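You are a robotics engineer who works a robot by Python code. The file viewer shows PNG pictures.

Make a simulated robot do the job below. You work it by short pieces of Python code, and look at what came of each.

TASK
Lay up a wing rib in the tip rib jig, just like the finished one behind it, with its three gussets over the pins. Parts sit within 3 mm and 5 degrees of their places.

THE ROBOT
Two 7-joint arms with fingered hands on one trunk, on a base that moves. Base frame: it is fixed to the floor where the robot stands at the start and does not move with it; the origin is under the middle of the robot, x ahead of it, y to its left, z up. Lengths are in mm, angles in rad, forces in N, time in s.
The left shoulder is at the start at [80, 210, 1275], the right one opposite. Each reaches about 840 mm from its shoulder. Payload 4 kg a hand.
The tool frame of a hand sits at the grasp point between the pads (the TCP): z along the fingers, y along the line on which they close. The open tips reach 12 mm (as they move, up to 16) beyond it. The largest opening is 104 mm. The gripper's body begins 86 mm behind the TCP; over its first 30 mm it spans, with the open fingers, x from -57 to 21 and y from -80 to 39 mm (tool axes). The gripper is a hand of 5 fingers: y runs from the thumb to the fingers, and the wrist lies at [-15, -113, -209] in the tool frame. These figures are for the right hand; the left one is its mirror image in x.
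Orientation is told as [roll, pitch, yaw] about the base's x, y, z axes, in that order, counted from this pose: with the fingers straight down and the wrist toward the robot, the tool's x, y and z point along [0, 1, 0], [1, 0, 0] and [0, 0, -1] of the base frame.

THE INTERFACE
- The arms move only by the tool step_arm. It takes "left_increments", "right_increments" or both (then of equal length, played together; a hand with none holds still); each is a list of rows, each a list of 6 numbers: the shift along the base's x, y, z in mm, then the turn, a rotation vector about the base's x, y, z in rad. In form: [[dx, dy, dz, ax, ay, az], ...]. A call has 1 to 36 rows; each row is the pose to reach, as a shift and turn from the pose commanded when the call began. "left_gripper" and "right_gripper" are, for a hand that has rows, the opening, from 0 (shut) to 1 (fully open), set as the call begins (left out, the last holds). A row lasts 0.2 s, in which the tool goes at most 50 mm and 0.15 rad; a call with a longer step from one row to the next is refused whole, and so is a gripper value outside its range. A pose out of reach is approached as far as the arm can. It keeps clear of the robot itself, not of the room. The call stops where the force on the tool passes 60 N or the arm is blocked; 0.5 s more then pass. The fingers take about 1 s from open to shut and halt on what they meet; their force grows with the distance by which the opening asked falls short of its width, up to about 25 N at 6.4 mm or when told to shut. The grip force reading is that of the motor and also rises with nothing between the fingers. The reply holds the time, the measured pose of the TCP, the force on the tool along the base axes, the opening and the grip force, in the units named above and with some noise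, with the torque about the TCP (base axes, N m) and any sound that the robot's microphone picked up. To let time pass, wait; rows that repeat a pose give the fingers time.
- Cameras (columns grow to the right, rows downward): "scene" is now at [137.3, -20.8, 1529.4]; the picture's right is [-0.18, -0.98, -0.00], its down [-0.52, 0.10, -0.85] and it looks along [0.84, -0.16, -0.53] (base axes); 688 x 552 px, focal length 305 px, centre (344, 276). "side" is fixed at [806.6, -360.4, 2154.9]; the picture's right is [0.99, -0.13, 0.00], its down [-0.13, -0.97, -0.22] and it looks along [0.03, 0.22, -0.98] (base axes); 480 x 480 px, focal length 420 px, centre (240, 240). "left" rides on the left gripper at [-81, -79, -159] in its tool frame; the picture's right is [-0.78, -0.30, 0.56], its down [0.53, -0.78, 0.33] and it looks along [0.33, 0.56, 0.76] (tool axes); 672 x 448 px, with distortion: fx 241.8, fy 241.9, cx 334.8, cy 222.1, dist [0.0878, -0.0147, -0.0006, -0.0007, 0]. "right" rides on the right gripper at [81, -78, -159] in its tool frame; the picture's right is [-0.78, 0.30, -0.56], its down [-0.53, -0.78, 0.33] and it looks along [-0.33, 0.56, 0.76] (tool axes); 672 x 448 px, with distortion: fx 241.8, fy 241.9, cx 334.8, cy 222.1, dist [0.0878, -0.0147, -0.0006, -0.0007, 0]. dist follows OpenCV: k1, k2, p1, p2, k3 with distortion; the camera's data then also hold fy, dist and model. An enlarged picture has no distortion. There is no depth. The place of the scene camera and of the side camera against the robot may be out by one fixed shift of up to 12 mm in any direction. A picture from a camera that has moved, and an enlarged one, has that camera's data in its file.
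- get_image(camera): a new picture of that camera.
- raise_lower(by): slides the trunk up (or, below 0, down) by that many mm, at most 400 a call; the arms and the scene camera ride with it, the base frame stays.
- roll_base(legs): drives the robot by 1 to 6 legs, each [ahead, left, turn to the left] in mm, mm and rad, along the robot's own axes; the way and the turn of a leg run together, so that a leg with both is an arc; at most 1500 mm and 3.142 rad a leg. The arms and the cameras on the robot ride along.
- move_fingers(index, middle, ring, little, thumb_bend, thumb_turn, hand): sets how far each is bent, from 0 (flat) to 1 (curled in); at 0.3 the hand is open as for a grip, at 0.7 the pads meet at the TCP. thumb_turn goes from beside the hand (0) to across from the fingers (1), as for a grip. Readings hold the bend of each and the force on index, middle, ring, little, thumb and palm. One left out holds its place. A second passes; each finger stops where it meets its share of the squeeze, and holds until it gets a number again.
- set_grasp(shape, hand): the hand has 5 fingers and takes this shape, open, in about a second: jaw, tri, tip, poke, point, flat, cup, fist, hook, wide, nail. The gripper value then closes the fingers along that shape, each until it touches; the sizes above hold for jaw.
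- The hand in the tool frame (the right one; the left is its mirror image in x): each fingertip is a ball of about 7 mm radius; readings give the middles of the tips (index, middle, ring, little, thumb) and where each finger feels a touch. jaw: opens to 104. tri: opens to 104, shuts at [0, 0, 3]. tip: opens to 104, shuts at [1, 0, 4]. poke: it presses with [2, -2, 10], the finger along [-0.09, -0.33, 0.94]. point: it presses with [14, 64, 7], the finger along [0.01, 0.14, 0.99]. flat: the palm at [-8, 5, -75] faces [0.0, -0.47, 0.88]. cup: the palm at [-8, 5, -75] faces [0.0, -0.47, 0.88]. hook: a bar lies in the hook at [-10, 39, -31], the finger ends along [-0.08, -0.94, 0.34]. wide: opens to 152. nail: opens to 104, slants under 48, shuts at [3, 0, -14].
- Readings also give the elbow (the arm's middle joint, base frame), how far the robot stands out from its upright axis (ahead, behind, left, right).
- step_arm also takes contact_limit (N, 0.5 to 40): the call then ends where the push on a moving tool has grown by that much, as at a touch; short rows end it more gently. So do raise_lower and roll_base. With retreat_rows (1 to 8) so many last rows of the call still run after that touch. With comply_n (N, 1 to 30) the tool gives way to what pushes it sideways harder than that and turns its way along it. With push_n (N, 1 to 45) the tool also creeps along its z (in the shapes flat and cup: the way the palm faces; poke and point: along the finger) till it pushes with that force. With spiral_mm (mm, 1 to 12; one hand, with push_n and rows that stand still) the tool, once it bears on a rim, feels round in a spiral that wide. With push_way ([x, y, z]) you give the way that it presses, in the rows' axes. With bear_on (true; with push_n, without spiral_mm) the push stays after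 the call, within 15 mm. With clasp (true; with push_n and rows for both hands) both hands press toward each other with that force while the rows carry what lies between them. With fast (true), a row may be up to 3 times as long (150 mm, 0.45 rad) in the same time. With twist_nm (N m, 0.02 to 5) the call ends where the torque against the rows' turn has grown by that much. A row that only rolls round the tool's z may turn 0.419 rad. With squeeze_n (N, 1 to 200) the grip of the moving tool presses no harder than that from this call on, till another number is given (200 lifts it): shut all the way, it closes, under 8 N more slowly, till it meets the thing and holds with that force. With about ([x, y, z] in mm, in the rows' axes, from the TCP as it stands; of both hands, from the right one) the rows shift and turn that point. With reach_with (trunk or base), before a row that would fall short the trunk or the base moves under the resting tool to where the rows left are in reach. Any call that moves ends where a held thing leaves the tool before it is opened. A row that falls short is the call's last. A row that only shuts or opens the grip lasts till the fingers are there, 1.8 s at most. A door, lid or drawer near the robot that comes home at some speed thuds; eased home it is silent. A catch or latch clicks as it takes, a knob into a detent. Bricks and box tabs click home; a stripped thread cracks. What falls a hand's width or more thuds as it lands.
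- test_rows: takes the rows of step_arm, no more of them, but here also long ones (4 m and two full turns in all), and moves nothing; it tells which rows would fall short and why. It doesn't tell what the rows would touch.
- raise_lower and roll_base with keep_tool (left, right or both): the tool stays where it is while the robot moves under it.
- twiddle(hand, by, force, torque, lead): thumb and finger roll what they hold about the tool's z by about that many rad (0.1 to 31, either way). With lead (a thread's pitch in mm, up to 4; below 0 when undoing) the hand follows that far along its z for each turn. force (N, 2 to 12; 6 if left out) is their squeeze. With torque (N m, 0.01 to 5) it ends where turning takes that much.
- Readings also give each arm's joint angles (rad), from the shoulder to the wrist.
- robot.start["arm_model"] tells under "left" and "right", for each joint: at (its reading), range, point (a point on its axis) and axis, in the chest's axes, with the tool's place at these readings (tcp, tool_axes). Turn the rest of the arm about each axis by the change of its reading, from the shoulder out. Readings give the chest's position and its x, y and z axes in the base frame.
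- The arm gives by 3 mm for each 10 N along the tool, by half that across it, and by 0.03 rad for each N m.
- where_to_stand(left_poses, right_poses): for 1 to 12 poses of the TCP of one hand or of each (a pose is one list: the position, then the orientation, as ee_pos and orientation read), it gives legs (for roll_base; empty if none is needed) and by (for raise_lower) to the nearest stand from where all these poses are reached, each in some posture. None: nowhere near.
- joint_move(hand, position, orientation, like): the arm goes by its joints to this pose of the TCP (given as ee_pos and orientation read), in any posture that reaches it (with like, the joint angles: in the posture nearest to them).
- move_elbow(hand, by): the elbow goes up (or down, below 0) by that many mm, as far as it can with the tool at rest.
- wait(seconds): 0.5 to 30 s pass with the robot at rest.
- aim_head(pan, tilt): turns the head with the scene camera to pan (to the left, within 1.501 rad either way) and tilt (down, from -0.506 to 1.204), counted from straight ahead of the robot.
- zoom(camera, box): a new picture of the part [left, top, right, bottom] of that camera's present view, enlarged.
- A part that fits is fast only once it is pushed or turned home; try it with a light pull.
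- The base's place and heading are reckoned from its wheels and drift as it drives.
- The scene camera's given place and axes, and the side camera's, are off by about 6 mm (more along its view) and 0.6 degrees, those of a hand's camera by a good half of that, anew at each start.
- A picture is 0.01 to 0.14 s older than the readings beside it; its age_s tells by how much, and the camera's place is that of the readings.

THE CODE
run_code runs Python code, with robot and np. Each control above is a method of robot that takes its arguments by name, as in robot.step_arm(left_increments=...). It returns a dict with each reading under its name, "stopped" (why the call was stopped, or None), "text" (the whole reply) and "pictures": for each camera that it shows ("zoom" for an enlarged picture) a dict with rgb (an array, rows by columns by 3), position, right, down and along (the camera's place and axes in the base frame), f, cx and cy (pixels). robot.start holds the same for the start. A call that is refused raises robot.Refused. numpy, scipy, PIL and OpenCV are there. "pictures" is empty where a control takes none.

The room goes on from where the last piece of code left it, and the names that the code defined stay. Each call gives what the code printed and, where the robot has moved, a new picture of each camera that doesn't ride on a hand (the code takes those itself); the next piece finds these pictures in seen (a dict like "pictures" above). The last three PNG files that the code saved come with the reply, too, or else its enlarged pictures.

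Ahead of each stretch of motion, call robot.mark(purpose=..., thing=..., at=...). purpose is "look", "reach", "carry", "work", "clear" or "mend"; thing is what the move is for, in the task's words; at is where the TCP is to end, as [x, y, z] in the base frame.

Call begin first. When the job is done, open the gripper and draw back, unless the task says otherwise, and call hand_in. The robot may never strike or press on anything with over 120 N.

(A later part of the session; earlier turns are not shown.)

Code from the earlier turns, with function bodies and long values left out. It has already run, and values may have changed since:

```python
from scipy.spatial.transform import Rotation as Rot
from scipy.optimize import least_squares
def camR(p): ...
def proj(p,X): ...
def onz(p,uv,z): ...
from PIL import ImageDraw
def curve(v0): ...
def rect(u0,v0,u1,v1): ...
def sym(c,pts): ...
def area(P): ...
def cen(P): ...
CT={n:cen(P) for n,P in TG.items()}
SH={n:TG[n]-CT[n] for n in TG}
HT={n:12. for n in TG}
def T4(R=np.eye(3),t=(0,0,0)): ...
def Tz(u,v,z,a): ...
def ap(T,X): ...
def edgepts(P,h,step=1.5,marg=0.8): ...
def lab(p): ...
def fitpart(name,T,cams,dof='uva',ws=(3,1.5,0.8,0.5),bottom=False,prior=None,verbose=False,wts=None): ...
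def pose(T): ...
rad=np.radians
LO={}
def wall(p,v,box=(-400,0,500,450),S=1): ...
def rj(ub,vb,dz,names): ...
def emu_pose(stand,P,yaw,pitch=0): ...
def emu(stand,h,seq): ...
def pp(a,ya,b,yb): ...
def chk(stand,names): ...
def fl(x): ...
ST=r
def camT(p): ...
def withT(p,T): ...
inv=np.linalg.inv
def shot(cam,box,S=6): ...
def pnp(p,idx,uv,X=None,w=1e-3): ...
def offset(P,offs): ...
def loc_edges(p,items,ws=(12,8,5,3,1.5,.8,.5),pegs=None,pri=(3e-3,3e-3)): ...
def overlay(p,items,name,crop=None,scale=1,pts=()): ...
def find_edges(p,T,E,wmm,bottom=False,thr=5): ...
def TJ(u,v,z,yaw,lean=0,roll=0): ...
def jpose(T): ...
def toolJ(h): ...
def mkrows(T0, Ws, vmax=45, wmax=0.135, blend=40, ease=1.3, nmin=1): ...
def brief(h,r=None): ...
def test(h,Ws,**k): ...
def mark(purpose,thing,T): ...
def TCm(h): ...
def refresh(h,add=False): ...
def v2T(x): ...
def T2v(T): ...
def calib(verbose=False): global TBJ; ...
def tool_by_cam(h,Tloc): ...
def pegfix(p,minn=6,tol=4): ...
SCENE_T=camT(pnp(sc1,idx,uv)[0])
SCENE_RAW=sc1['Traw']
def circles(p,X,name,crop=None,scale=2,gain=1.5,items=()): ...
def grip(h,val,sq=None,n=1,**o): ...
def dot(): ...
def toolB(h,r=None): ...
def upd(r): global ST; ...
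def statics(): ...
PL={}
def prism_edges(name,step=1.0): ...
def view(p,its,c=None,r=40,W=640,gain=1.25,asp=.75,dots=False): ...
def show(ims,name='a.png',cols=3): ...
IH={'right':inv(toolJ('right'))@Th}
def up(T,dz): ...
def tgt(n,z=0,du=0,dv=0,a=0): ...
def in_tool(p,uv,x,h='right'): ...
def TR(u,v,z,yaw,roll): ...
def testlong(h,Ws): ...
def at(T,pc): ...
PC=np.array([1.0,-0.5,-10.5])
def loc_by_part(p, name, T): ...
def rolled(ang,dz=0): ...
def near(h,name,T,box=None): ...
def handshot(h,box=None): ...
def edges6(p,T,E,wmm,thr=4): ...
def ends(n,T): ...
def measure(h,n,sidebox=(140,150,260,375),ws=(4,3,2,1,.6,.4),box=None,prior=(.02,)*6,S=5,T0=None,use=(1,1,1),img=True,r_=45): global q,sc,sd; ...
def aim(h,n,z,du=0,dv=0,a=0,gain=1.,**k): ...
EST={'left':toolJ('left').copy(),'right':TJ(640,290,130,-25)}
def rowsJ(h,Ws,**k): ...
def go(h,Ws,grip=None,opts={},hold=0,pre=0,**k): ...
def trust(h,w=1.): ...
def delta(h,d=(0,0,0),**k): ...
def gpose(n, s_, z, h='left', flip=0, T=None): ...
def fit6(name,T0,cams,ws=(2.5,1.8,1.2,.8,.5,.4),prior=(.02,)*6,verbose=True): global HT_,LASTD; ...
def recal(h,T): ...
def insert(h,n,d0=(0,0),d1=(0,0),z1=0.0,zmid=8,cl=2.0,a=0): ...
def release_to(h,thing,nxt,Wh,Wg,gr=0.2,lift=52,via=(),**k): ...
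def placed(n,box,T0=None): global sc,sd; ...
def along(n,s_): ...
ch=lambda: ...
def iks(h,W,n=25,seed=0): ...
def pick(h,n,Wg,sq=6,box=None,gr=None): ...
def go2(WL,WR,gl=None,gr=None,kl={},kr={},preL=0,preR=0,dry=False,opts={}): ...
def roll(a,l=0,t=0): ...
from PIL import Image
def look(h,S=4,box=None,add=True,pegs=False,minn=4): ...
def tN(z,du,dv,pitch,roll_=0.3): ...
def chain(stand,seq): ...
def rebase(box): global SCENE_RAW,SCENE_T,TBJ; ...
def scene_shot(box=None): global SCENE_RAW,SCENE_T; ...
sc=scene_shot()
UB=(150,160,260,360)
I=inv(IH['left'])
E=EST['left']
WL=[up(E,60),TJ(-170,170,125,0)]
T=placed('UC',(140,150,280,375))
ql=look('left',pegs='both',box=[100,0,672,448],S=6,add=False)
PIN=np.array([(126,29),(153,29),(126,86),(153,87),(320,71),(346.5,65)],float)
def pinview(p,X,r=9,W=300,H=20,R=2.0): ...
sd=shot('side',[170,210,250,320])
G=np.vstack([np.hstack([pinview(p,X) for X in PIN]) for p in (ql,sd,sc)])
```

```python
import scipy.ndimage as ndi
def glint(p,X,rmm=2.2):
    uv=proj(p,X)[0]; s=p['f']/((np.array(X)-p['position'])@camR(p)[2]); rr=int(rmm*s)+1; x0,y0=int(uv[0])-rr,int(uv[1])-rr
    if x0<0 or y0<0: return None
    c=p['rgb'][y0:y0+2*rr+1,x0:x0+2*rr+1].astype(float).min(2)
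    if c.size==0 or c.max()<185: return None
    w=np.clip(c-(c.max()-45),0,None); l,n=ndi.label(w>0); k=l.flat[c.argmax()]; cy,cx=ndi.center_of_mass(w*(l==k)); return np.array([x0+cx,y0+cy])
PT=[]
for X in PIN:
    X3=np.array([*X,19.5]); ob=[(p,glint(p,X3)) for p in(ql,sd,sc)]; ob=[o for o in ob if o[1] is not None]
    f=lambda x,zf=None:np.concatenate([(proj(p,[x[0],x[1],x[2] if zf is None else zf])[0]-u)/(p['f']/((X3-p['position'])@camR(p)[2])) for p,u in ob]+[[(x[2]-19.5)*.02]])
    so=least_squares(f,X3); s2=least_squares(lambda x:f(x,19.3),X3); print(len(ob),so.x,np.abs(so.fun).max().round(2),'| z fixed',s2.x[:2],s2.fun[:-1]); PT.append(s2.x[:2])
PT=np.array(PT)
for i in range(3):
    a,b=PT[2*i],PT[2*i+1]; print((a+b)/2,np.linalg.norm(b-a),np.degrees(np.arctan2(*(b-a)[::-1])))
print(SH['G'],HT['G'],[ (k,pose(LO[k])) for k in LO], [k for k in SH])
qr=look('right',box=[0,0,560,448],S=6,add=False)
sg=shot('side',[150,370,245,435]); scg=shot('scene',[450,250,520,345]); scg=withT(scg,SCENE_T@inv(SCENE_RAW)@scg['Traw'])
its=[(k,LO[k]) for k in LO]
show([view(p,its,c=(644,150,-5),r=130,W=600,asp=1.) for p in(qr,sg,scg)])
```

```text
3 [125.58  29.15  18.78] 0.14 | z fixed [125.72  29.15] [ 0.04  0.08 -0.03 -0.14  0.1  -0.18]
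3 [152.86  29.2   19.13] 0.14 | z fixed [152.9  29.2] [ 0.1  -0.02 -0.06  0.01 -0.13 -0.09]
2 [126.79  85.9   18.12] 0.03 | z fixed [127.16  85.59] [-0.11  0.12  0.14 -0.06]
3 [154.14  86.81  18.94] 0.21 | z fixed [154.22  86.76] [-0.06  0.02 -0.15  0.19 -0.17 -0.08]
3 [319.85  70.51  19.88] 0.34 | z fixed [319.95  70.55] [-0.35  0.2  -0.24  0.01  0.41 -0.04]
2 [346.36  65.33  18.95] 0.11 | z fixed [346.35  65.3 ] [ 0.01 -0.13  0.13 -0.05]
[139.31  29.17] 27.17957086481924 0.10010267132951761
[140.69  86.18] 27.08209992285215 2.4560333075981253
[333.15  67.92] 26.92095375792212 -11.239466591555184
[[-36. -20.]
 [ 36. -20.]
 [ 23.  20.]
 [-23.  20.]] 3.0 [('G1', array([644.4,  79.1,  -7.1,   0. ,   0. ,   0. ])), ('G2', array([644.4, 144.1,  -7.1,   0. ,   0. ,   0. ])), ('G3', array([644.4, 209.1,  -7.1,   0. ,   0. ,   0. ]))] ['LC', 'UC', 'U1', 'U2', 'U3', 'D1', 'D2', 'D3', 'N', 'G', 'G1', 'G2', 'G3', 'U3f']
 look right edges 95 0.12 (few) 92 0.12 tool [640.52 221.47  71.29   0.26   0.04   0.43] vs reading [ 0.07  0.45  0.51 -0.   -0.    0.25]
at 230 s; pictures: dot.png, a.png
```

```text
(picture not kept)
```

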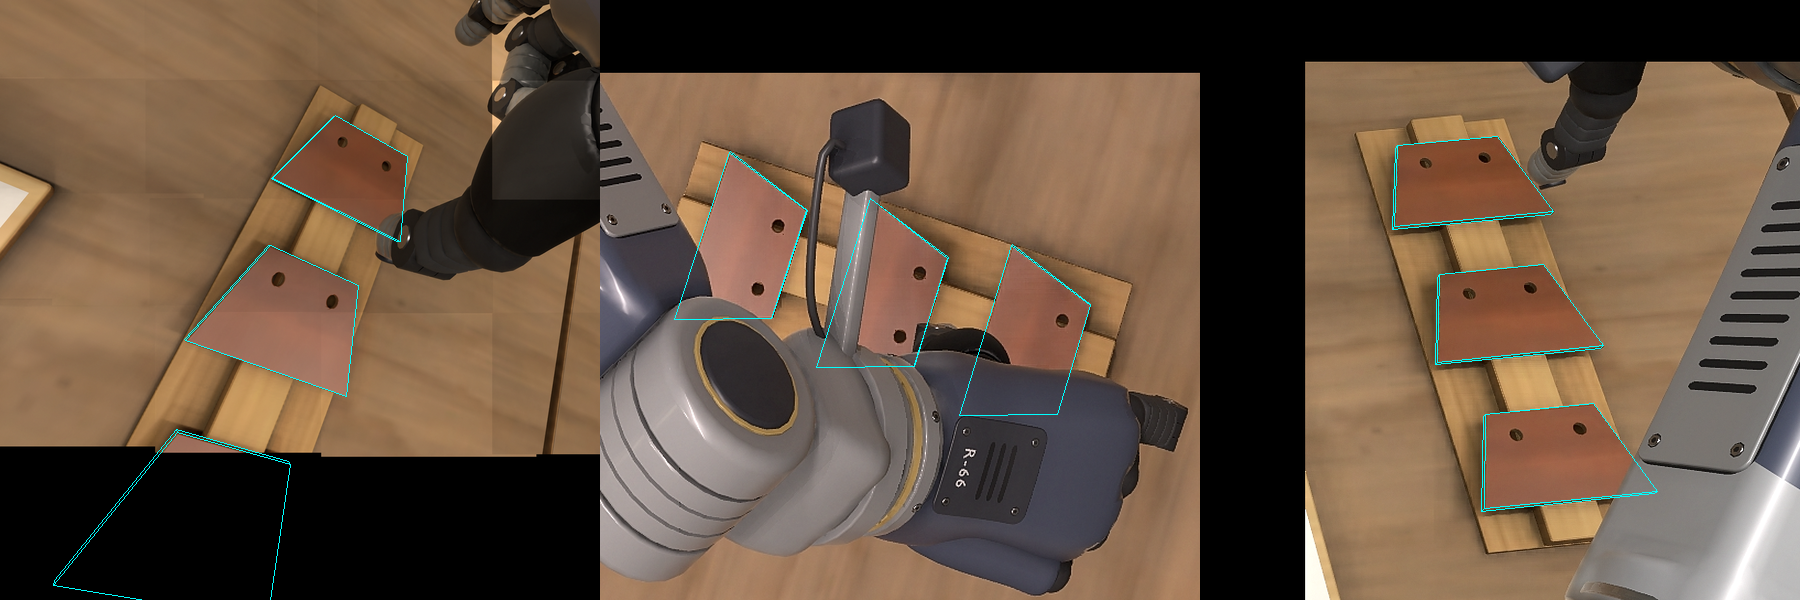

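```python
import cv2
def rect(p,T,z=3.,sx=42,sy=26,k=10):
    X,Y=np.meshgrid(np.arange(-sx*k,sx*k+1)/k,np.arange(sy*k,-sy*k-1,-1)/k); P=ap(T,np.c_[X.ravel(),Y.ravel(),np.full(X.size,z)]); uv=proj(p,P).astype(np.float32)
    return cv2.remap(p['rgb'],uv[:,0].reshape(X.shape),uv[:,1].reshape(X.shape),cv2.INTER_CUBIC)
def holes(im,sx=42,sy=26,k=10,ex=((-13.5,10),(13.5,10))):
    out=[]; g=im[...,0].astype(float)
    for hx,hy in ex:
        cx,cy=(hx+sx)*k,(sy-hy)*k; pts=[]
        for t in np.linspace(0,2*np.pi,48,endpoint=False):
            rr=np.arange(1.2,4.6,.05)*k; v=ndi.map_coordinates(ndi.gaussian_filter(g[int(cy)-60:int(cy)+61,int(cx)-60:int(cx)+61],1.2),[60+rr*np.sin(t),60+rr*np.cos(t)],order=1); d=np.gradient(v); j=d.argmax()
            if d[j]>1: pts.append([(int(cx)+rr[j]*np.cos(t))/k-sx,sy-(int(cy)+rr[j]*np.sin(t))/k])
        pts=np.array(pts)
        if len(pts)<12: out.append([np.nan]*4); continue
        so=least_squares(lambda x:np.linalg.norm(pts-x[:2],axis=1)-x[2],[hx,hy,2.8],loss='cauchy',f_scale=.1); out.append([*so.x,np.median(np.abs(so.fun))])
    return np.array(out)
ims=[]
for p,k in((qr,'G3'),(qr,'G2'),(scg,'G3'),(scg,'G2'),(scg,'G1'),(sg,'G1')):
    T=fitpart(k,LO[k],[p],dof='uva',ws=(1.5,1,.6,.4)); im=rect(p,T); print(k,p['cam'],pose(T),holes(im).round(2).tolist())
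    I_=Image.fromarray(im); d=ImageDraw.Draw(I_); P=[((x+42)*10,(26-y)*10) for x,y in SH['G']]; d.line(P+P[:1],fill='cyan'); ims.append(np.array(I_.resize((600,372))))
Image.fromarray(np.vstack([np.hstack(ims[:3]),np.hstack(ims[3:])])).save('a.png')
for k in('G1','G2','G3'):
    T=fitpart(k,LO[k],[scg,sg],dof='uvza',ws=(1.5,1,.6,.4)); print(k,pose(T))
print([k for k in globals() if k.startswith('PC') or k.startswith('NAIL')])
```

```text
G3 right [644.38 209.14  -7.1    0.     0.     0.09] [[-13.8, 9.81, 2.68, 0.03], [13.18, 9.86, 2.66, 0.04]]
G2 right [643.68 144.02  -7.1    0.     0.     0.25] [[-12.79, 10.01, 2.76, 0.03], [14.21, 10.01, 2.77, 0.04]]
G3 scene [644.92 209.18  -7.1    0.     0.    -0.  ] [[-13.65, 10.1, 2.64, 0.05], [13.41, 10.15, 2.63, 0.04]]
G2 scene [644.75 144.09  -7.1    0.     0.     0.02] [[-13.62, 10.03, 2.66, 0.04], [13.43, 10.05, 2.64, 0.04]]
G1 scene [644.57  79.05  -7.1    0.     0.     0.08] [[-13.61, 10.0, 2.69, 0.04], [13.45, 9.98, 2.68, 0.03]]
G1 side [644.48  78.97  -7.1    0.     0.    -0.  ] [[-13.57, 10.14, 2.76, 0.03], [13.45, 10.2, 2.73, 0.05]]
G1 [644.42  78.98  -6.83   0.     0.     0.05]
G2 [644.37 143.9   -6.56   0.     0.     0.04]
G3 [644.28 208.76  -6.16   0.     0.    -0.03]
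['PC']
at 230 s; pictures: a.png
```

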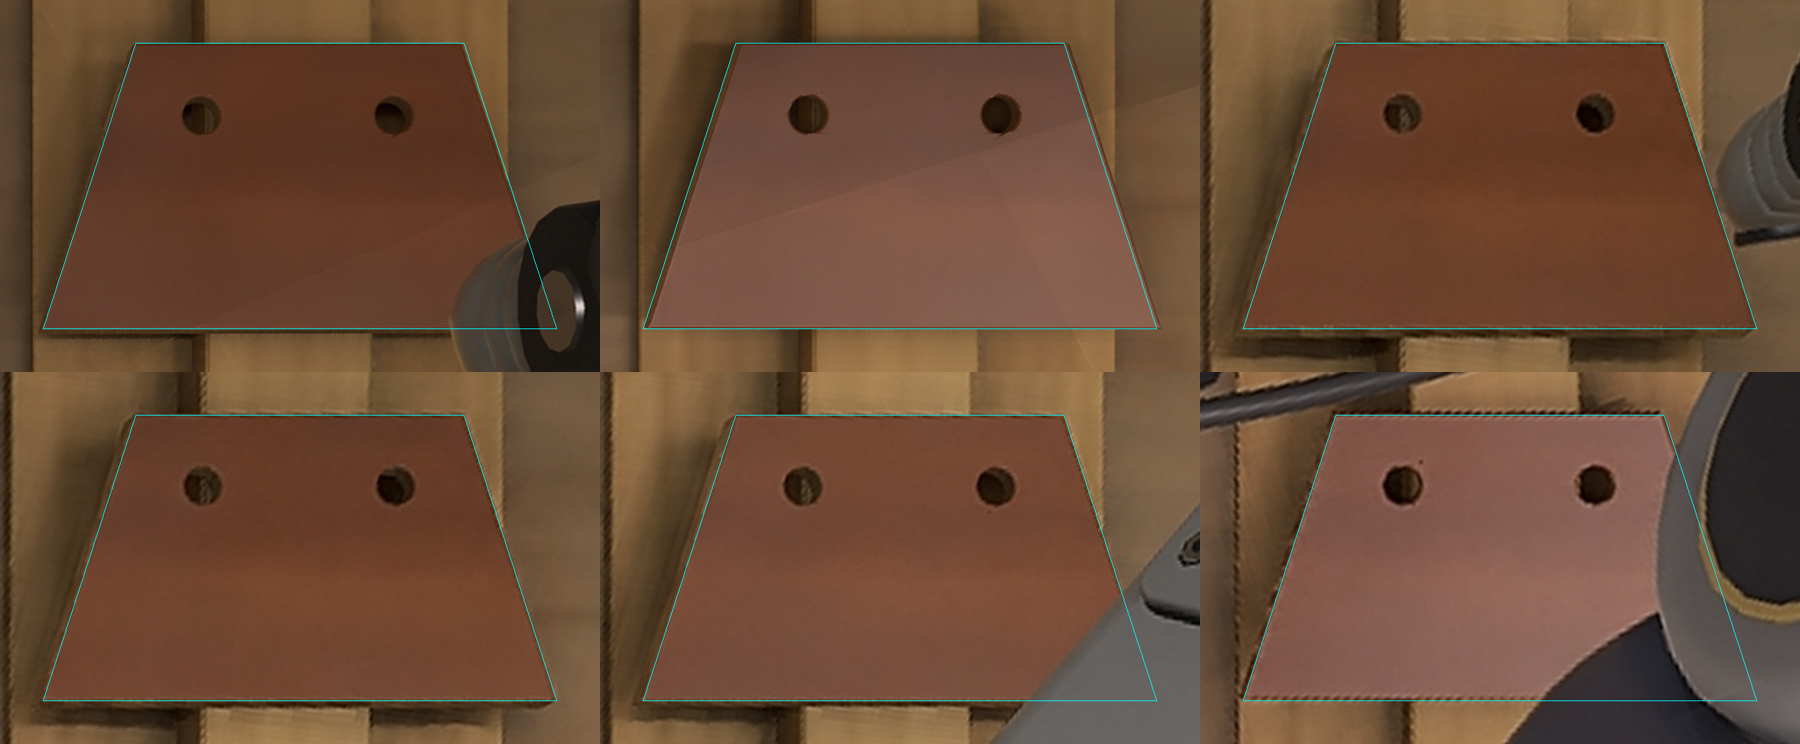

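```python
print(ST['left_joint angles'],PC)
for nm,WL in dict(a=[TJ(-130,330,130,50)],b=[TJ(100,250,110,10),TJ(-150,330,130,30)],c=[TJ(-150,260,130,70)],d=[TJ(-120,360,130,0)]).items(): print(nm,len(rowsJ('left',WL)),test('left',WL))
dot()
```

```text
[0.286, 1.599, -2.55, 2.142, -2.854, 1.175, -0.763] [  1.   -0.5 -10.5]
a 10 every row is in reach
b 11 every row is in reach
c 12 every row is in reach
d 10 left hand would fall short: row 3 (row 3: joint 3, 5 at its end (1 is at the shoulder); short by 43.0 mm and 0.017 rad; another posture of the arm reaches the last pose; with reach_with the robot looks for a place from which the rows are in reach)
at 230 s; pictures: scene, side, dot.png
```

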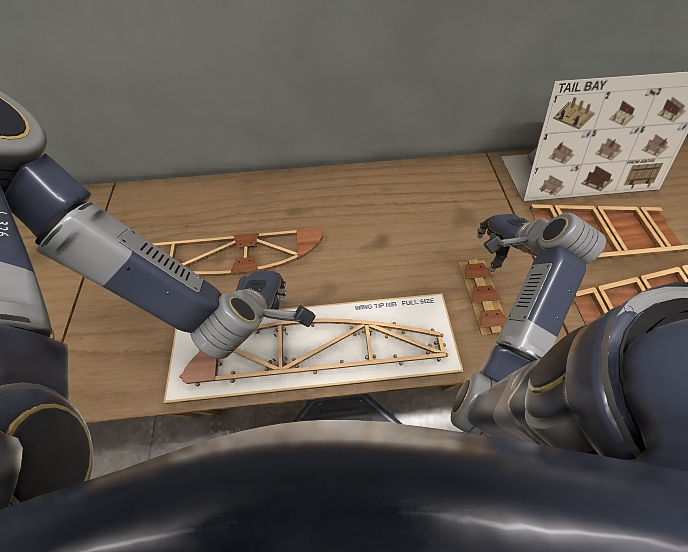

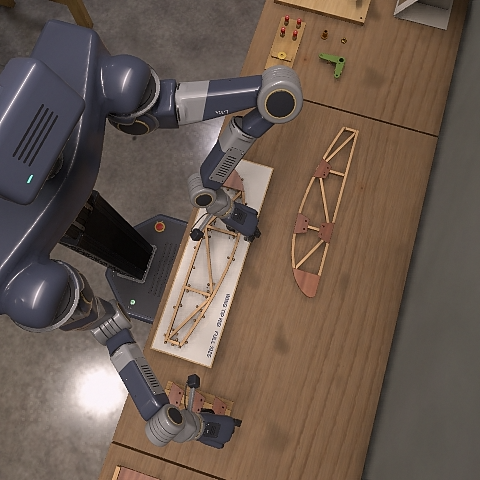

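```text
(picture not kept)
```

```python
CT['G1t']=(139.3,19.12); CT['G2t']=(140.22,96.33); CT['G3t']=(335.1,77.78)
GT={'T1':Tz(139.3,19.12,12,rad(.1)),'T2':Tz(140.22,96.33,12,rad(182.25)),'T3':Tz(335.1,77.78,12,rad(168.8))}
PCn=np.array([2.,-.5,-6.4])
Wg=at(TJ(644.4,209.05,-7.0,0),PCn)
mark('reach','gusset',Wg)
r=upd(robot.set_grasp(shape='nail',hand='right')); print(ST['right_fingertips'],ST['right_opening'])
qr=look('right',box=[0,0,560,448],S=4,add=False); trust('right',.8)
WL=[TJ(-180,325,130,55)]; WR=[up(Wg,45),up(Wg,13)]
t=go2(WL,WR,kr=dict(vmax=14),dry=True); print(t)
if 'every row' in t:
    r=go2(WL,WR,gr=.455,kr=dict(vmax=14)); print(ST['right_fingertips'])
    qr=look('right',box=[0,100,560,448],S=6,add=False)
    tp=ap(toolJ('right'),np.array(ST['right_fingertips'])); print(tp)
    show([view(qr,[('G3',LO['G3'])],c=(644,209,0),r=60,W=1100)])
```

```text
[[0.1, 56.3, 2.5], [-9.2, -4.3, -47.7], [-24.6, -6.4, -55.6], [-35.8, -7.9, -62.5], [0.4, -58.6, 0.4]] 93.3
 look right edges 100 0.08 (few) 99 0.10 tool [640.01 221.53  70.7    0.26  -0.04   0.29] vs reading [ 0.23  0.63 -0.1   0.   -0.    0.11]
  off command [1.89 6.   0.7 ] [ 0.26 -0.04 -0.11]
every row is in reach
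left t=246.3 stop: None J [-176.75  321.4   128.13    0.18   -0.15   54.91] F [ 0.65 -0.69 -1.  ] open 18.4 gf 0.1 ff [0.0, 0.0, 0.0, 0.0, 0.1, 0.0] chestz 1356.8
right t=246.3 stop: None J [646.51 209.23   0.86   0.14  -0.04  -0.3 ] F [-1.74  0.18 -0.3 ] open 47.7 gf 0.1 ff [0.0, 0.1, 0.0, 0.0, 0.1, 0.0] chestz 1356.8
[[0.5, 31.2, -14.4], [-9.2, -4.3, -47.7], [-24.6, -6.4, -55.6], [-35.8, -7.9, -62.5], [0.7, -32.0, -13.9]]
 look right edges 72 0.07 (few) 75 0.12 tool [645.91 209.88   0.79   0.14  -0.03  -0.3 ] vs reading [-0.6   0.66 -0.08  0.    0.    0.  ]
[[645.56 241.05  15.26]
 [655.05 205.42  48.48]
 [670.44 203.22  56.39]
 [681.63 201.65  63.29]
 [645.03 177.85  14.61]]
at 246 s; pictures: scene, side, dot.png, a.png
```

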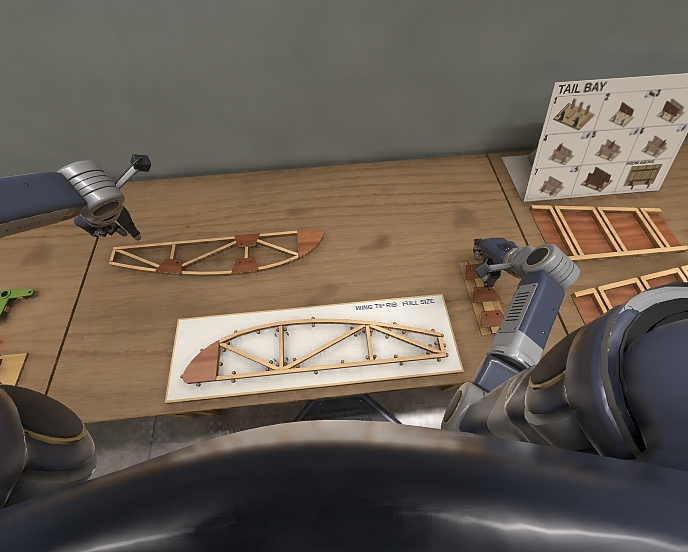

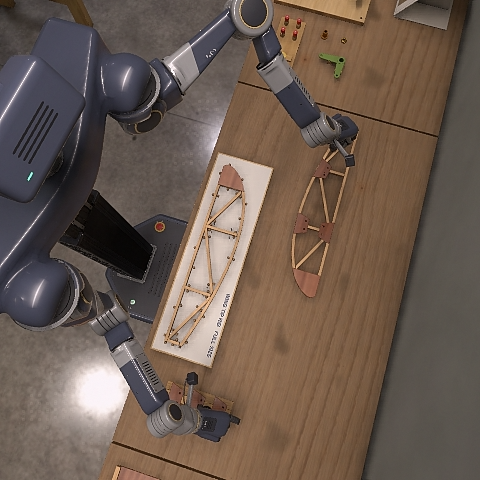

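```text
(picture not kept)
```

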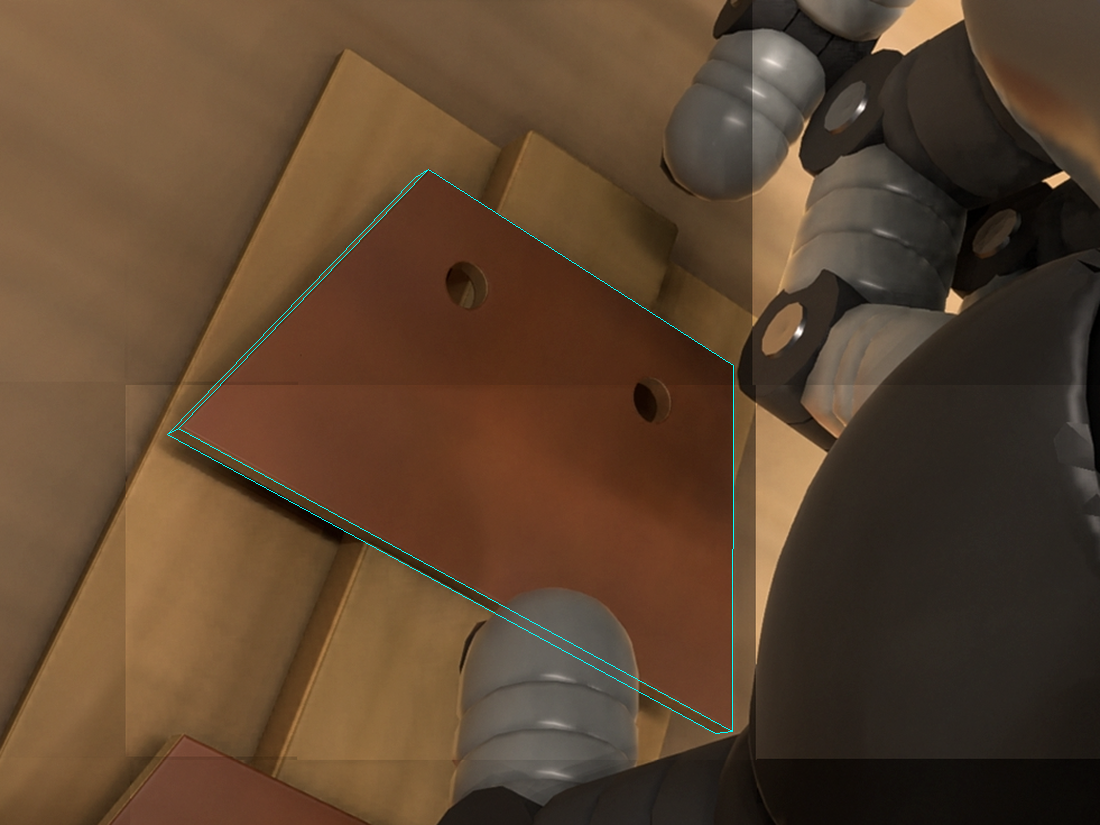

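```python
def vpix(p,c,r,W,xy,asp=.75):
    c=np.array(c,float); cc=proj(p,c)[0]; rr=r*p['f']/((c-p['position'])@camR(p)[2]); crop=tuple(int(a) for a in(cc[0]-rr,cc[1]-rr*asp,cc[0]+rr,cc[1]+rr*asp)); sx=W/(crop[2]-crop[0]); sy=int(W*asp)/(crop[3]-crop[1])
    return (np.array(xy)+.5)/[sx,sy]+crop[:2]-.5
T=toolJ('right')
for xy in((530,132),(678,228)): print('rail',onz(qr,vpix(qr,(644,209,0),60,1100,xy),-7.0))
for xy in((660,165),(685,193),(461,668),(478,622)):
    for zt in(-6.4,-9): X=onz(qr,vpix(qr,(644,209,0),60,1100,xy),T[2,3]-zt); print('nail',xy,zt,ap(inv(T),X))
s4=shot('scene',[465,235,510,290]); s4=withT(s4,SCENE_T@inv(SCENE_RAW)@s4['Traw'])
a=view(qr,[],c=ap(T,[0.5,31,-12]),r=14,W=600,gain=1.8,asp=1); b=view(qr,[],c=ap(T,[0.5,-32,-12]),r=14,W=600,gain=1.8,asp=1); c_=view(s4,[],c=(644,205,5),r=50,W=600,gain=1.6,asp=1)
show([a,b,c_])
```

```text
rail [[632.36 242.92  -7.  ]]
rail [[655.74 243.26  -7.  ]]
nail (660, 165) -6.4 [[ 2.81 29.72 -6.33]]
nail (660, 165) -9 [[ 4.12 27.87 -8.93]]
nail (685, 193) -6.4 [[-1.45 28.45 -6.33]]
nail (685, 193) -9 [[-0.07 26.62 -8.93]]
nail (461, 668) -6.4 [[  5.29 -32.    -6.48]]
nail (461, 668) -9 [[  6.56 -32.79  -9.08]]
nail (478, 622) -6.4 [[  5.22 -27.33  -6.47]]
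nail (478, 622) -9 [[  6.5  -28.2   -9.07]]
at 246 s; pictures: a.png
```

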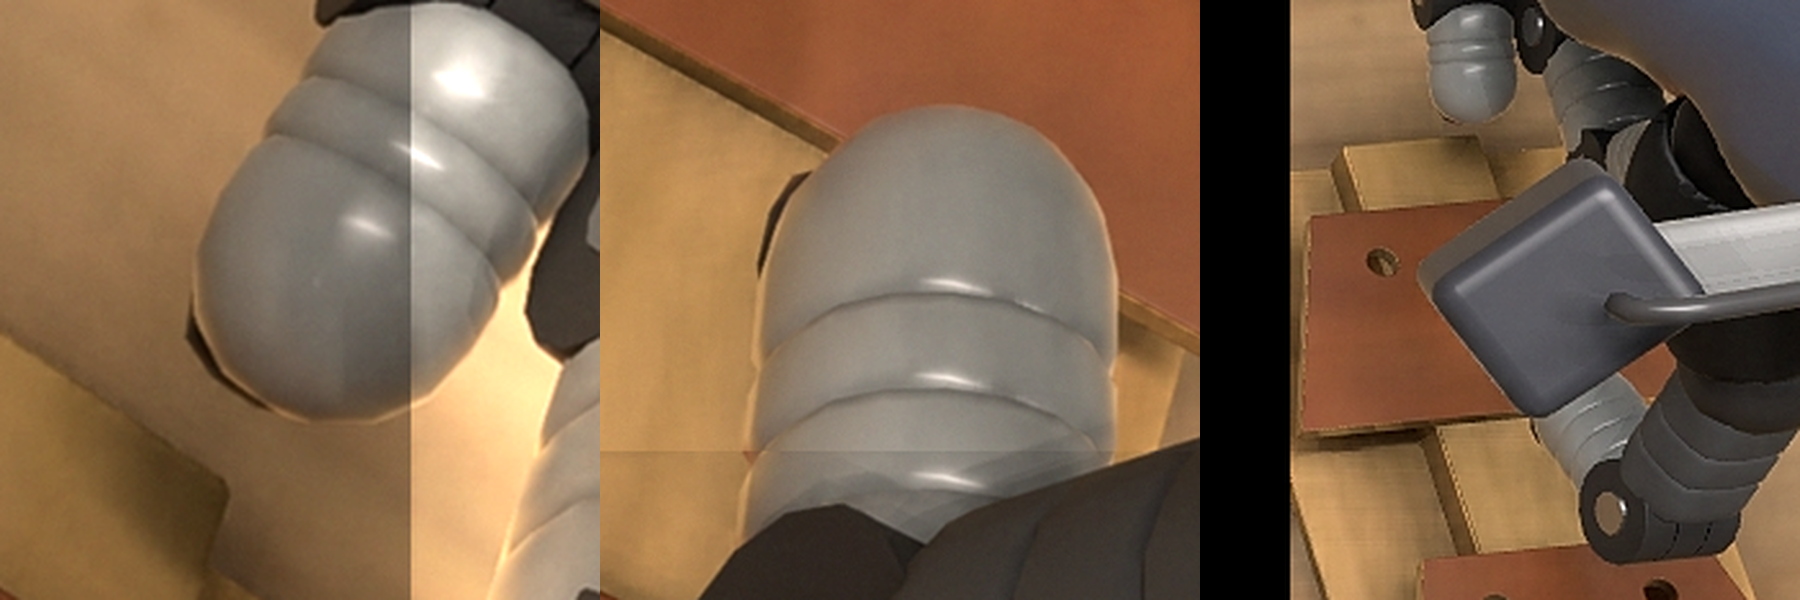

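```python
PCn=np.array([1.,-.4,-6.4]); Wg=at(TJ(644.4,209.05,-7.0,0),PCn)
trust('right',.8)
r=go('right',[up(Wg,1.8)],vmax=7)
r=upd(robot.step_arm(right_increments=[[0]*6]*4,push_n=3)); brief('right'); print(ST['right_fingertips'],ST['right_touch'])
qr=look('right',box=[0,100,560,448],S=6,add=False)
tp=ap(toolJ('right'),np.array(ST['right_fingertips'])); print(tp)
show([view(qr,[('G3',LO['G3'])],c=(644,209,0),r=55,W=900)])
```

```text
off command [-0.49  0.33  1.19] [ 0.14 -0.03 -0.3 ]
right t=247.4 stop: None J [646.16 208.45 -11.64  -0.01  -0.07   0.08] F [ 0.8  -0.29 -0.3 ] open 47.7 gf 0.1 ff [0.0, 0.1, 0.1, 0.0, 0.0, 0.0] chestz 1356.8
right t=248.4 stop: None J [645.74 209.   -14.63  -0.04  -0.11   0.11] F [0.64 0.52 2.7 ] open 47.6 gf 0.1 ff [0.0, 0.1, 0.1, 0.0, 2.8, 0.0] chestz 1356.8
[[0.5, 31.2, -14.4], [-9.2, -4.3, -47.7], [-24.6, -6.4, -55.6], [-35.8, -7.9, -62.5], [0.7, -32.0, -13.9]] [None, None, None, None, [-2.1, -25.8, -5.7]]
 look right edges 48 0.04 (few) 46 0.16 tool [645.96 209.31 -14.59  -0.04  -0.11   0.11] vs reading [ 0.22  0.31  0.04  0.    0.   -0.  ]
[[645.37 240.52  -0.21]
 [655.07 205.06  33.13]
 [670.46 202.99  41.06]
 [681.65 201.52  47.99]
 [645.29 177.32  -0.67]]
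at 248 s; pictures: scene, side, dot.png, a.png
```

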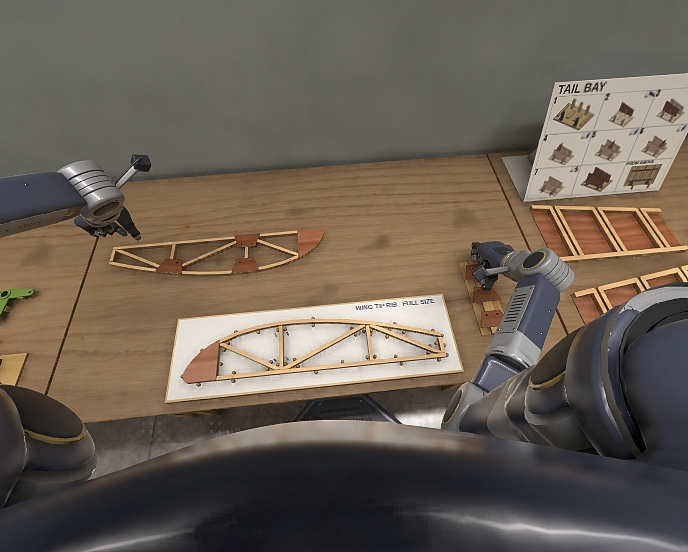

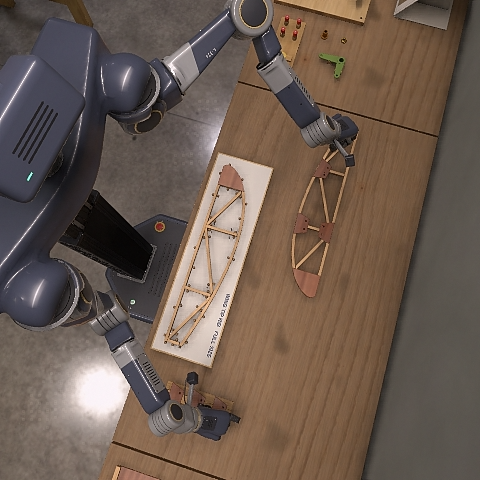

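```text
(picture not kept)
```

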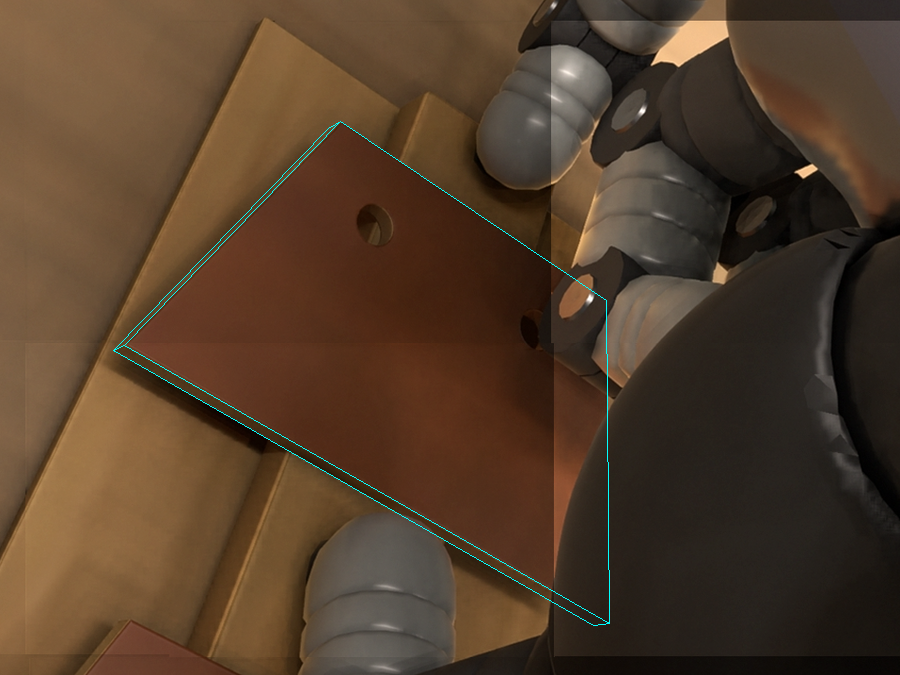

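```python
Tt=toolJ('right').copy()
r=upd(robot.step_arm(right_increments=[[0]*6]*3,right_gripper=0,squeeze_n=5,push_n=3)); brief('right'); print(ST['right_fingertips'],ST['right_touch'])
z=handshot('right',[180,150,430,340])
T=fit6('G3',LO['G3'],[z],ws=(2.5,1.5,1,.6,.4),prior=(.05,.05,.1,.05,.05,.02)); print(pose(inv(toolJ('right'))@T)); print(holes(rect(z,T)))
show([view(z,[('G3',T)],c=(644,209,0),r=50,W=1100,gain=1.6)])
```

```text
right t=250.0 stop: None J [646.51 208.53 -15.58   0.06  -0.15   0.08] F [-0.04  0.31  3.3 ] open 34.9 gf 5.0 ff [6.9, 0.1, 0.0, 0.0, 6.3, 0.0] chestz 1356.8
[[1.4, 24.0, -14.3], [-8.9, -4.4, -55.3], [-25.0, -6.8, -62.7], [-36.3, -8.0, -67.9], [1.1, -26.2, -15.4]] [[-0.3, 18.5, -7.5], None, None, None, [-0.6, -20.8, -7.9]]
 fit G3 [643.98 207.01  -6.84   2.47   1.09   1.09] sd [0.45 0.64 1.24 1.11 0.67 0.28] | right [62  2  0] 0.04
[   2.5    -1.5    -8.74 -177.59   -1.24  179.  ]
[[-13.59  10.24   2.58   0.03]
 [ 13.55  10.31   2.47   0.04]]
at 250 s; pictures: scene, side, a.png
```

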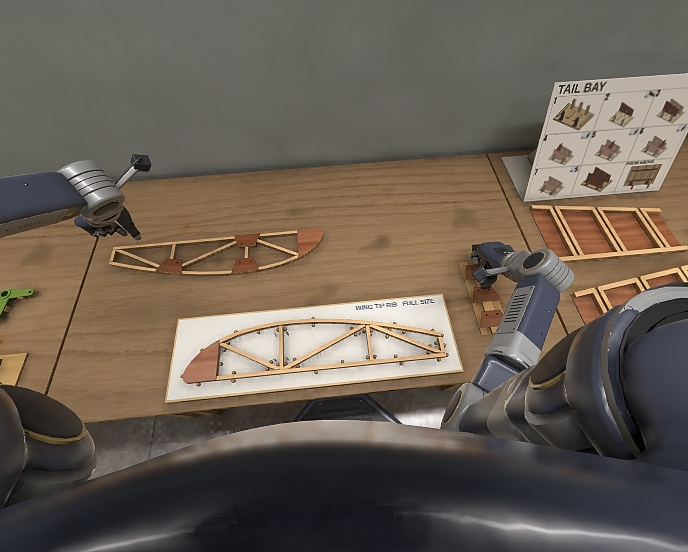

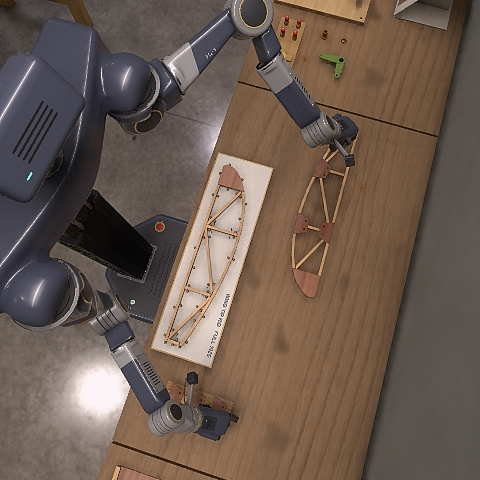

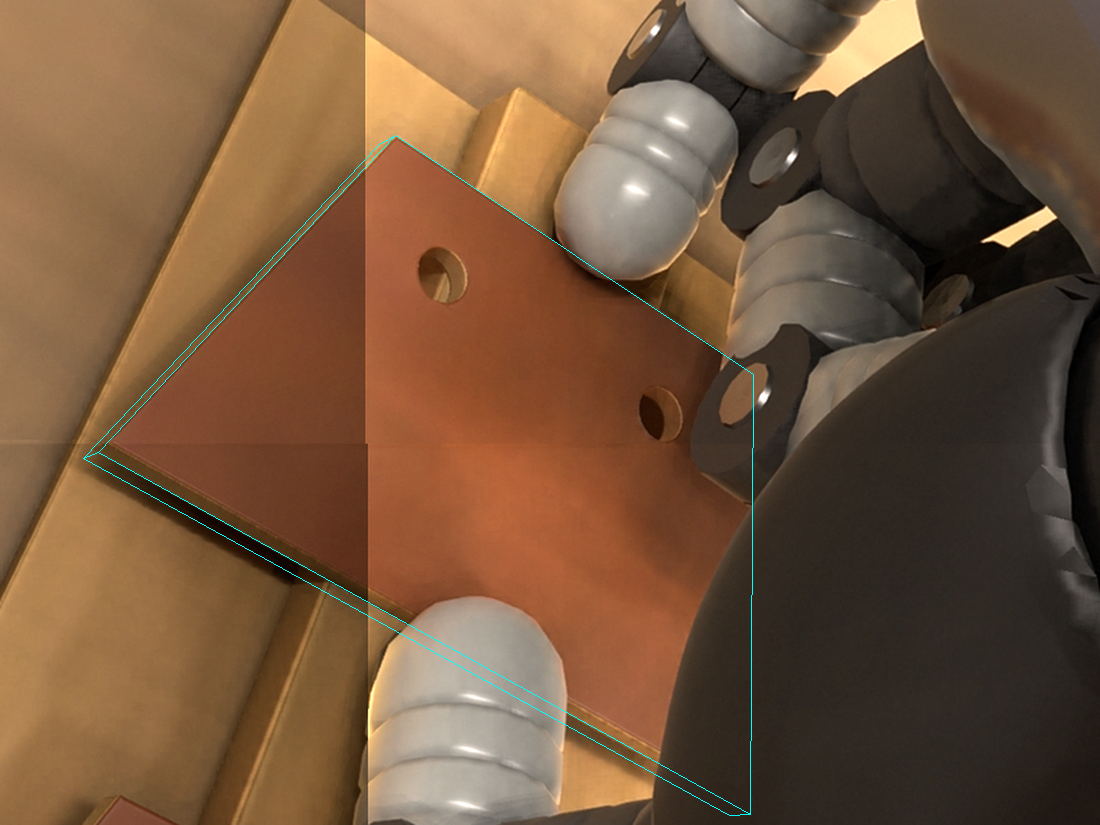

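```python
EST['right']=toolJ('right').copy(); G0=LO.pop('G3')
mark('carry','gusset',GT['T3']@inv(inv(toolJ('right'))@G0))
rows=[[0,0,z_,0,0,0] for z_ in(4,11,19,28,38)]
r=upd(robot.step_arm(right_increments=rows)); brief('right'); EST['right']=up(EST['right'],38); print(ST['right_fingertips'],ST['right_touch'])
z=handshot('right',[180,150,430,340])
Tg=toolJ('right')@T4(Rot.from_euler('xyz',[180,0,180],degrees=True).as_matrix(),(2,-1.1,-6.6))
print(pose(Tg))
show([view(z,[('G3',Tg)],r=50,W=1100,gain=1.4)])
```

```text
right t=251.4 stop: None J [645.84 209.72  22.58   0.03  -0.22   0.11] F [-0.49 -1.55  0.1 ] open 34.1 gf 5.0 ff [4.9, 0.0, 0.0, 0.1, 4.8, 0.0] chestz 1356.8
[[1.4, 24.0, -14.3], [-8.6, -2.7, -56.1], [-24.2, -5.6, -63.1], [-35.9, -7.4, -68.6], [1.1, -26.2, -15.4]] [[-2.1, 18.9, -8.3], None, None, None, [-3.1, -21.0, -6.8]]
[643.81 208.62  29.17   0.03  -0.22   0.11]
at 251 s; pictures: scene, side, a.png
```

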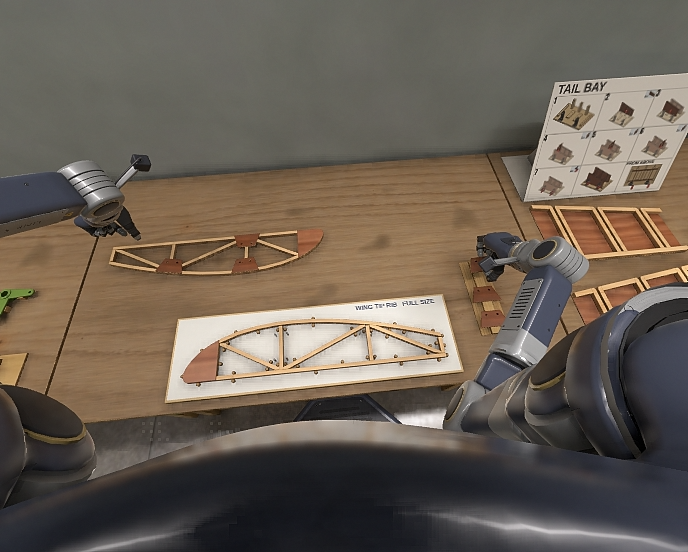

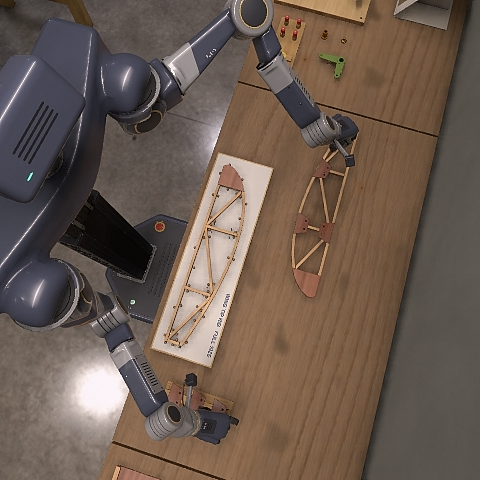

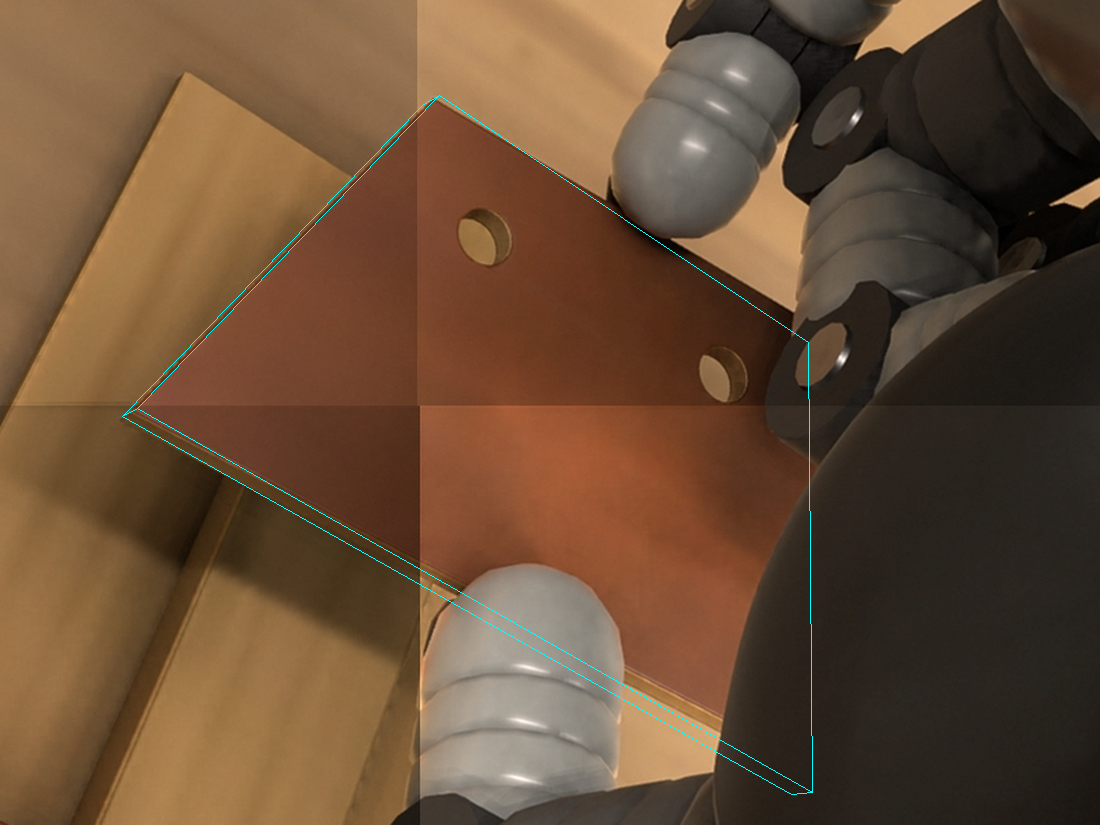

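```python
def gedges():
    P=SH['G']; out=[]
    for i in range(4):
        a,b=P[i],P[(i+1)%4]; L=np.linalg.norm(b-a); t=(b-a)/L
        for s_ in np.arange(1,L-.9,.8): out.append([*(a+t*s_),3,t[1],-t[0],0,i])
    for k,hx in enumerate((-13.5,13.5)):
        for t in np.linspace(0,2*np.pi,36,endpoint=False): out.append([hx+2.7*np.cos(t),10.05+2.7*np.sin(t),3,-np.cos(t),-np.sin(t),0,4+k])
    return np.array(out)
GE=gedges()
def redness(p):
    if 'red' not in p:
        f=cv2.GaussianBlur(p['rgb'].astype(np.float32),(0,0),.8); p['red']=((f[...,0]-f[...,1])/(f[...,0]+f[...,1]+6)-.25*(f[...,1]-f[...,2])/(f[...,1]+f[...,2]+6)).astype(np.float32)
    return p['red']
def gfind(p,T,w):
    R=redness(p); H,W=R.shape; X=ap(T,GE[:,:3]); N=GE[:,3:6]@T[:3,:3].T
    ds=np.arange(-w-.8,w+.81,.05); Q=(X[:,None]+ds[None,:,None]*N[:,None]).reshape(-1,3); uv=proj(p,Q).astype(np.float32).reshape(len(X),len(ds),2)
    C=cv2.remap(R,uv[...,0],uv[...,1],cv2.INTER_LINEAR); k=8
    cs=np.cumsum(C,1); ins=(cs[:,k:-k-4]-cs[:,:-2*k-4])/k; ous=(cs[:,2*k+4:]-cs[:,k+4:-k])/k; g=ins-ous; dd=ds[k+2:-k-2]+.025
    face=np.median(cv2.remap(R,*[c.reshape(-1,1) for c in proj(p,ap(T,[[x,y,3] for x in(-22,-15,-8,0,8,15) for y in(-12,-5,2)])).astype(np.float32).T],cv2.INTER_LINEAR))
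    s_=g*(ins>face*.72)*np.exp(-.5*(dd/(w*1.2))**2)*(np.abs(dd)<=w); j=s_.argmax(1); r=np.arange(len(j)); ok=s_[r,j]>face*.22
    ok&=(uv[...,0].min(1)>3)&(uv[...,0].max(1)<W-3)&(uv[...,1].min(1)>3)&(uv[...,1].max(1)<H-3)
    gr=-np.gradient(C,axis=1)[:,k+2:-k-2]; jj=np.clip(j[:,None]+np.arange(-7,8),0,len(dd)-1); gw=np.clip(gr[r[:,None],jj],0,None)**2; d=(gw*(dd[jj]-.025)).sum(1)/(gw.sum(1)+1e-12)
    pt=proj(p,X+d[:,None]*N); tn=np.cross(T[:3,2],N); t2=proj(p,X+tn*.3)-proj(p,X); t2/=np.linalg.norm(t2,axis=1)[:,None]
    return GE[ok],pt[ok],np.c_[t2[:,1],-t2[:,0]][ok],(p['f']/((X-p['position'])@camR(p)[2]))[ok]
def gfit(T0,cams,ws=(3,2,1.2,.7,.4,.3),prior=(.02,.02,.1,.03,.02,.02),verbose=True):
    x=np.zeros(6); prior=np.array(prior); mk=lambda x:T0@v2T(x*[1,1,1,.0175,.0175,.0175])
    for w in ws:
        D=[(p,*gfind(p,mk(x),w)) for p in cams]; fs=max(.06,w/5)
        def rs(x):
            T=mk(x); r=np.concatenate([((proj(p,ap(T,e[:,:3]))-q_)*n2).sum(1)/sc_*(1 if p['cam'] in('left','right') else .5) for p,e,q_,n2,sc_ in D if len(e)])
            return np.r_[np.sign(r)*fs*np.sqrt(np.log1p((r/fs)**2)),x*prior]
        so=least_squares(rs,x); x=so.x
    T=mk(x)
    if verbose:
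        msg=['%s %s %.3f'%(p['cam'],np.bincount(e[:,6].astype(int),minlength=6),np.median(np.abs(((proj(p,ap(T,e[:,:3]))-q_)*n2).sum(1)/sc_))) for p,e,q_,n2,sc_ in D if len(e)]
        print(' gfit',pose(T),'sd',np.sqrt(np.diag(inv(so.jac.T@so.jac)))*.2,'|',' ; '.join(msg))
    return T
def gview(p,T,r=50,W=900,gain=1.4,pins=False,c=None):
    c=T[:3,3] if c is None else np.array(c,float); asp=.75
    im=Image.fromarray(view(p,[('G',T)],c=c,r=r,W=W,gain=gain)); d=ImageDraw.Draw(im)
    cc=proj(p,c)[0]; rr=r*p['f']/((c-p['position'])@camR(p)[2]); crop=tuple(int(a) for a in(cc[0]-rr,cc[1]-rr*asp,cc[0]+rr,cc[1]+rr*asp)); s=np.array([W/(crop[2]-crop[0]),int(W*asp)/(crop[3]-crop[1])])
    f=lambda X:(proj(p,X)+.5-crop[:2])*s-.5
    for k in(4,5):
        uv=f(ap(T,GE[GE[:,6]==k,:3])); d.line([tuple(a) for a in uv]+[tuple(uv[0])],fill=(0,255,255))
    if pins:
        for X in PT: x,y=f(np.array([[*X,19.3]]))[0]; d.ellipse([x-3,y-3,x+3,y+3],outline=(255,255,0))
    return np.array(im)
T=gfit(Tg,[z]); print('inhand',pose(inv(toolJ('right'))@T))
scg=shot('scene',[460,235,510,290]); scg=withT(scg,SCENE_T@inv(SCENE_RAW)@scg['Traw'])
show([gview(z,T),gview(scg,T)])
```

```text
gfit [644.1  209.05  29.86  -0.94  -5.31   0.17] sd [0.18 0.24 0.45 0.39 0.29 0.11] | right [53  0 51 51 36 36] 0.028
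inhand [  1.71  -0.66  -7.29 179.03   5.09 179.93]
at 251 s; pictures: a.png
```

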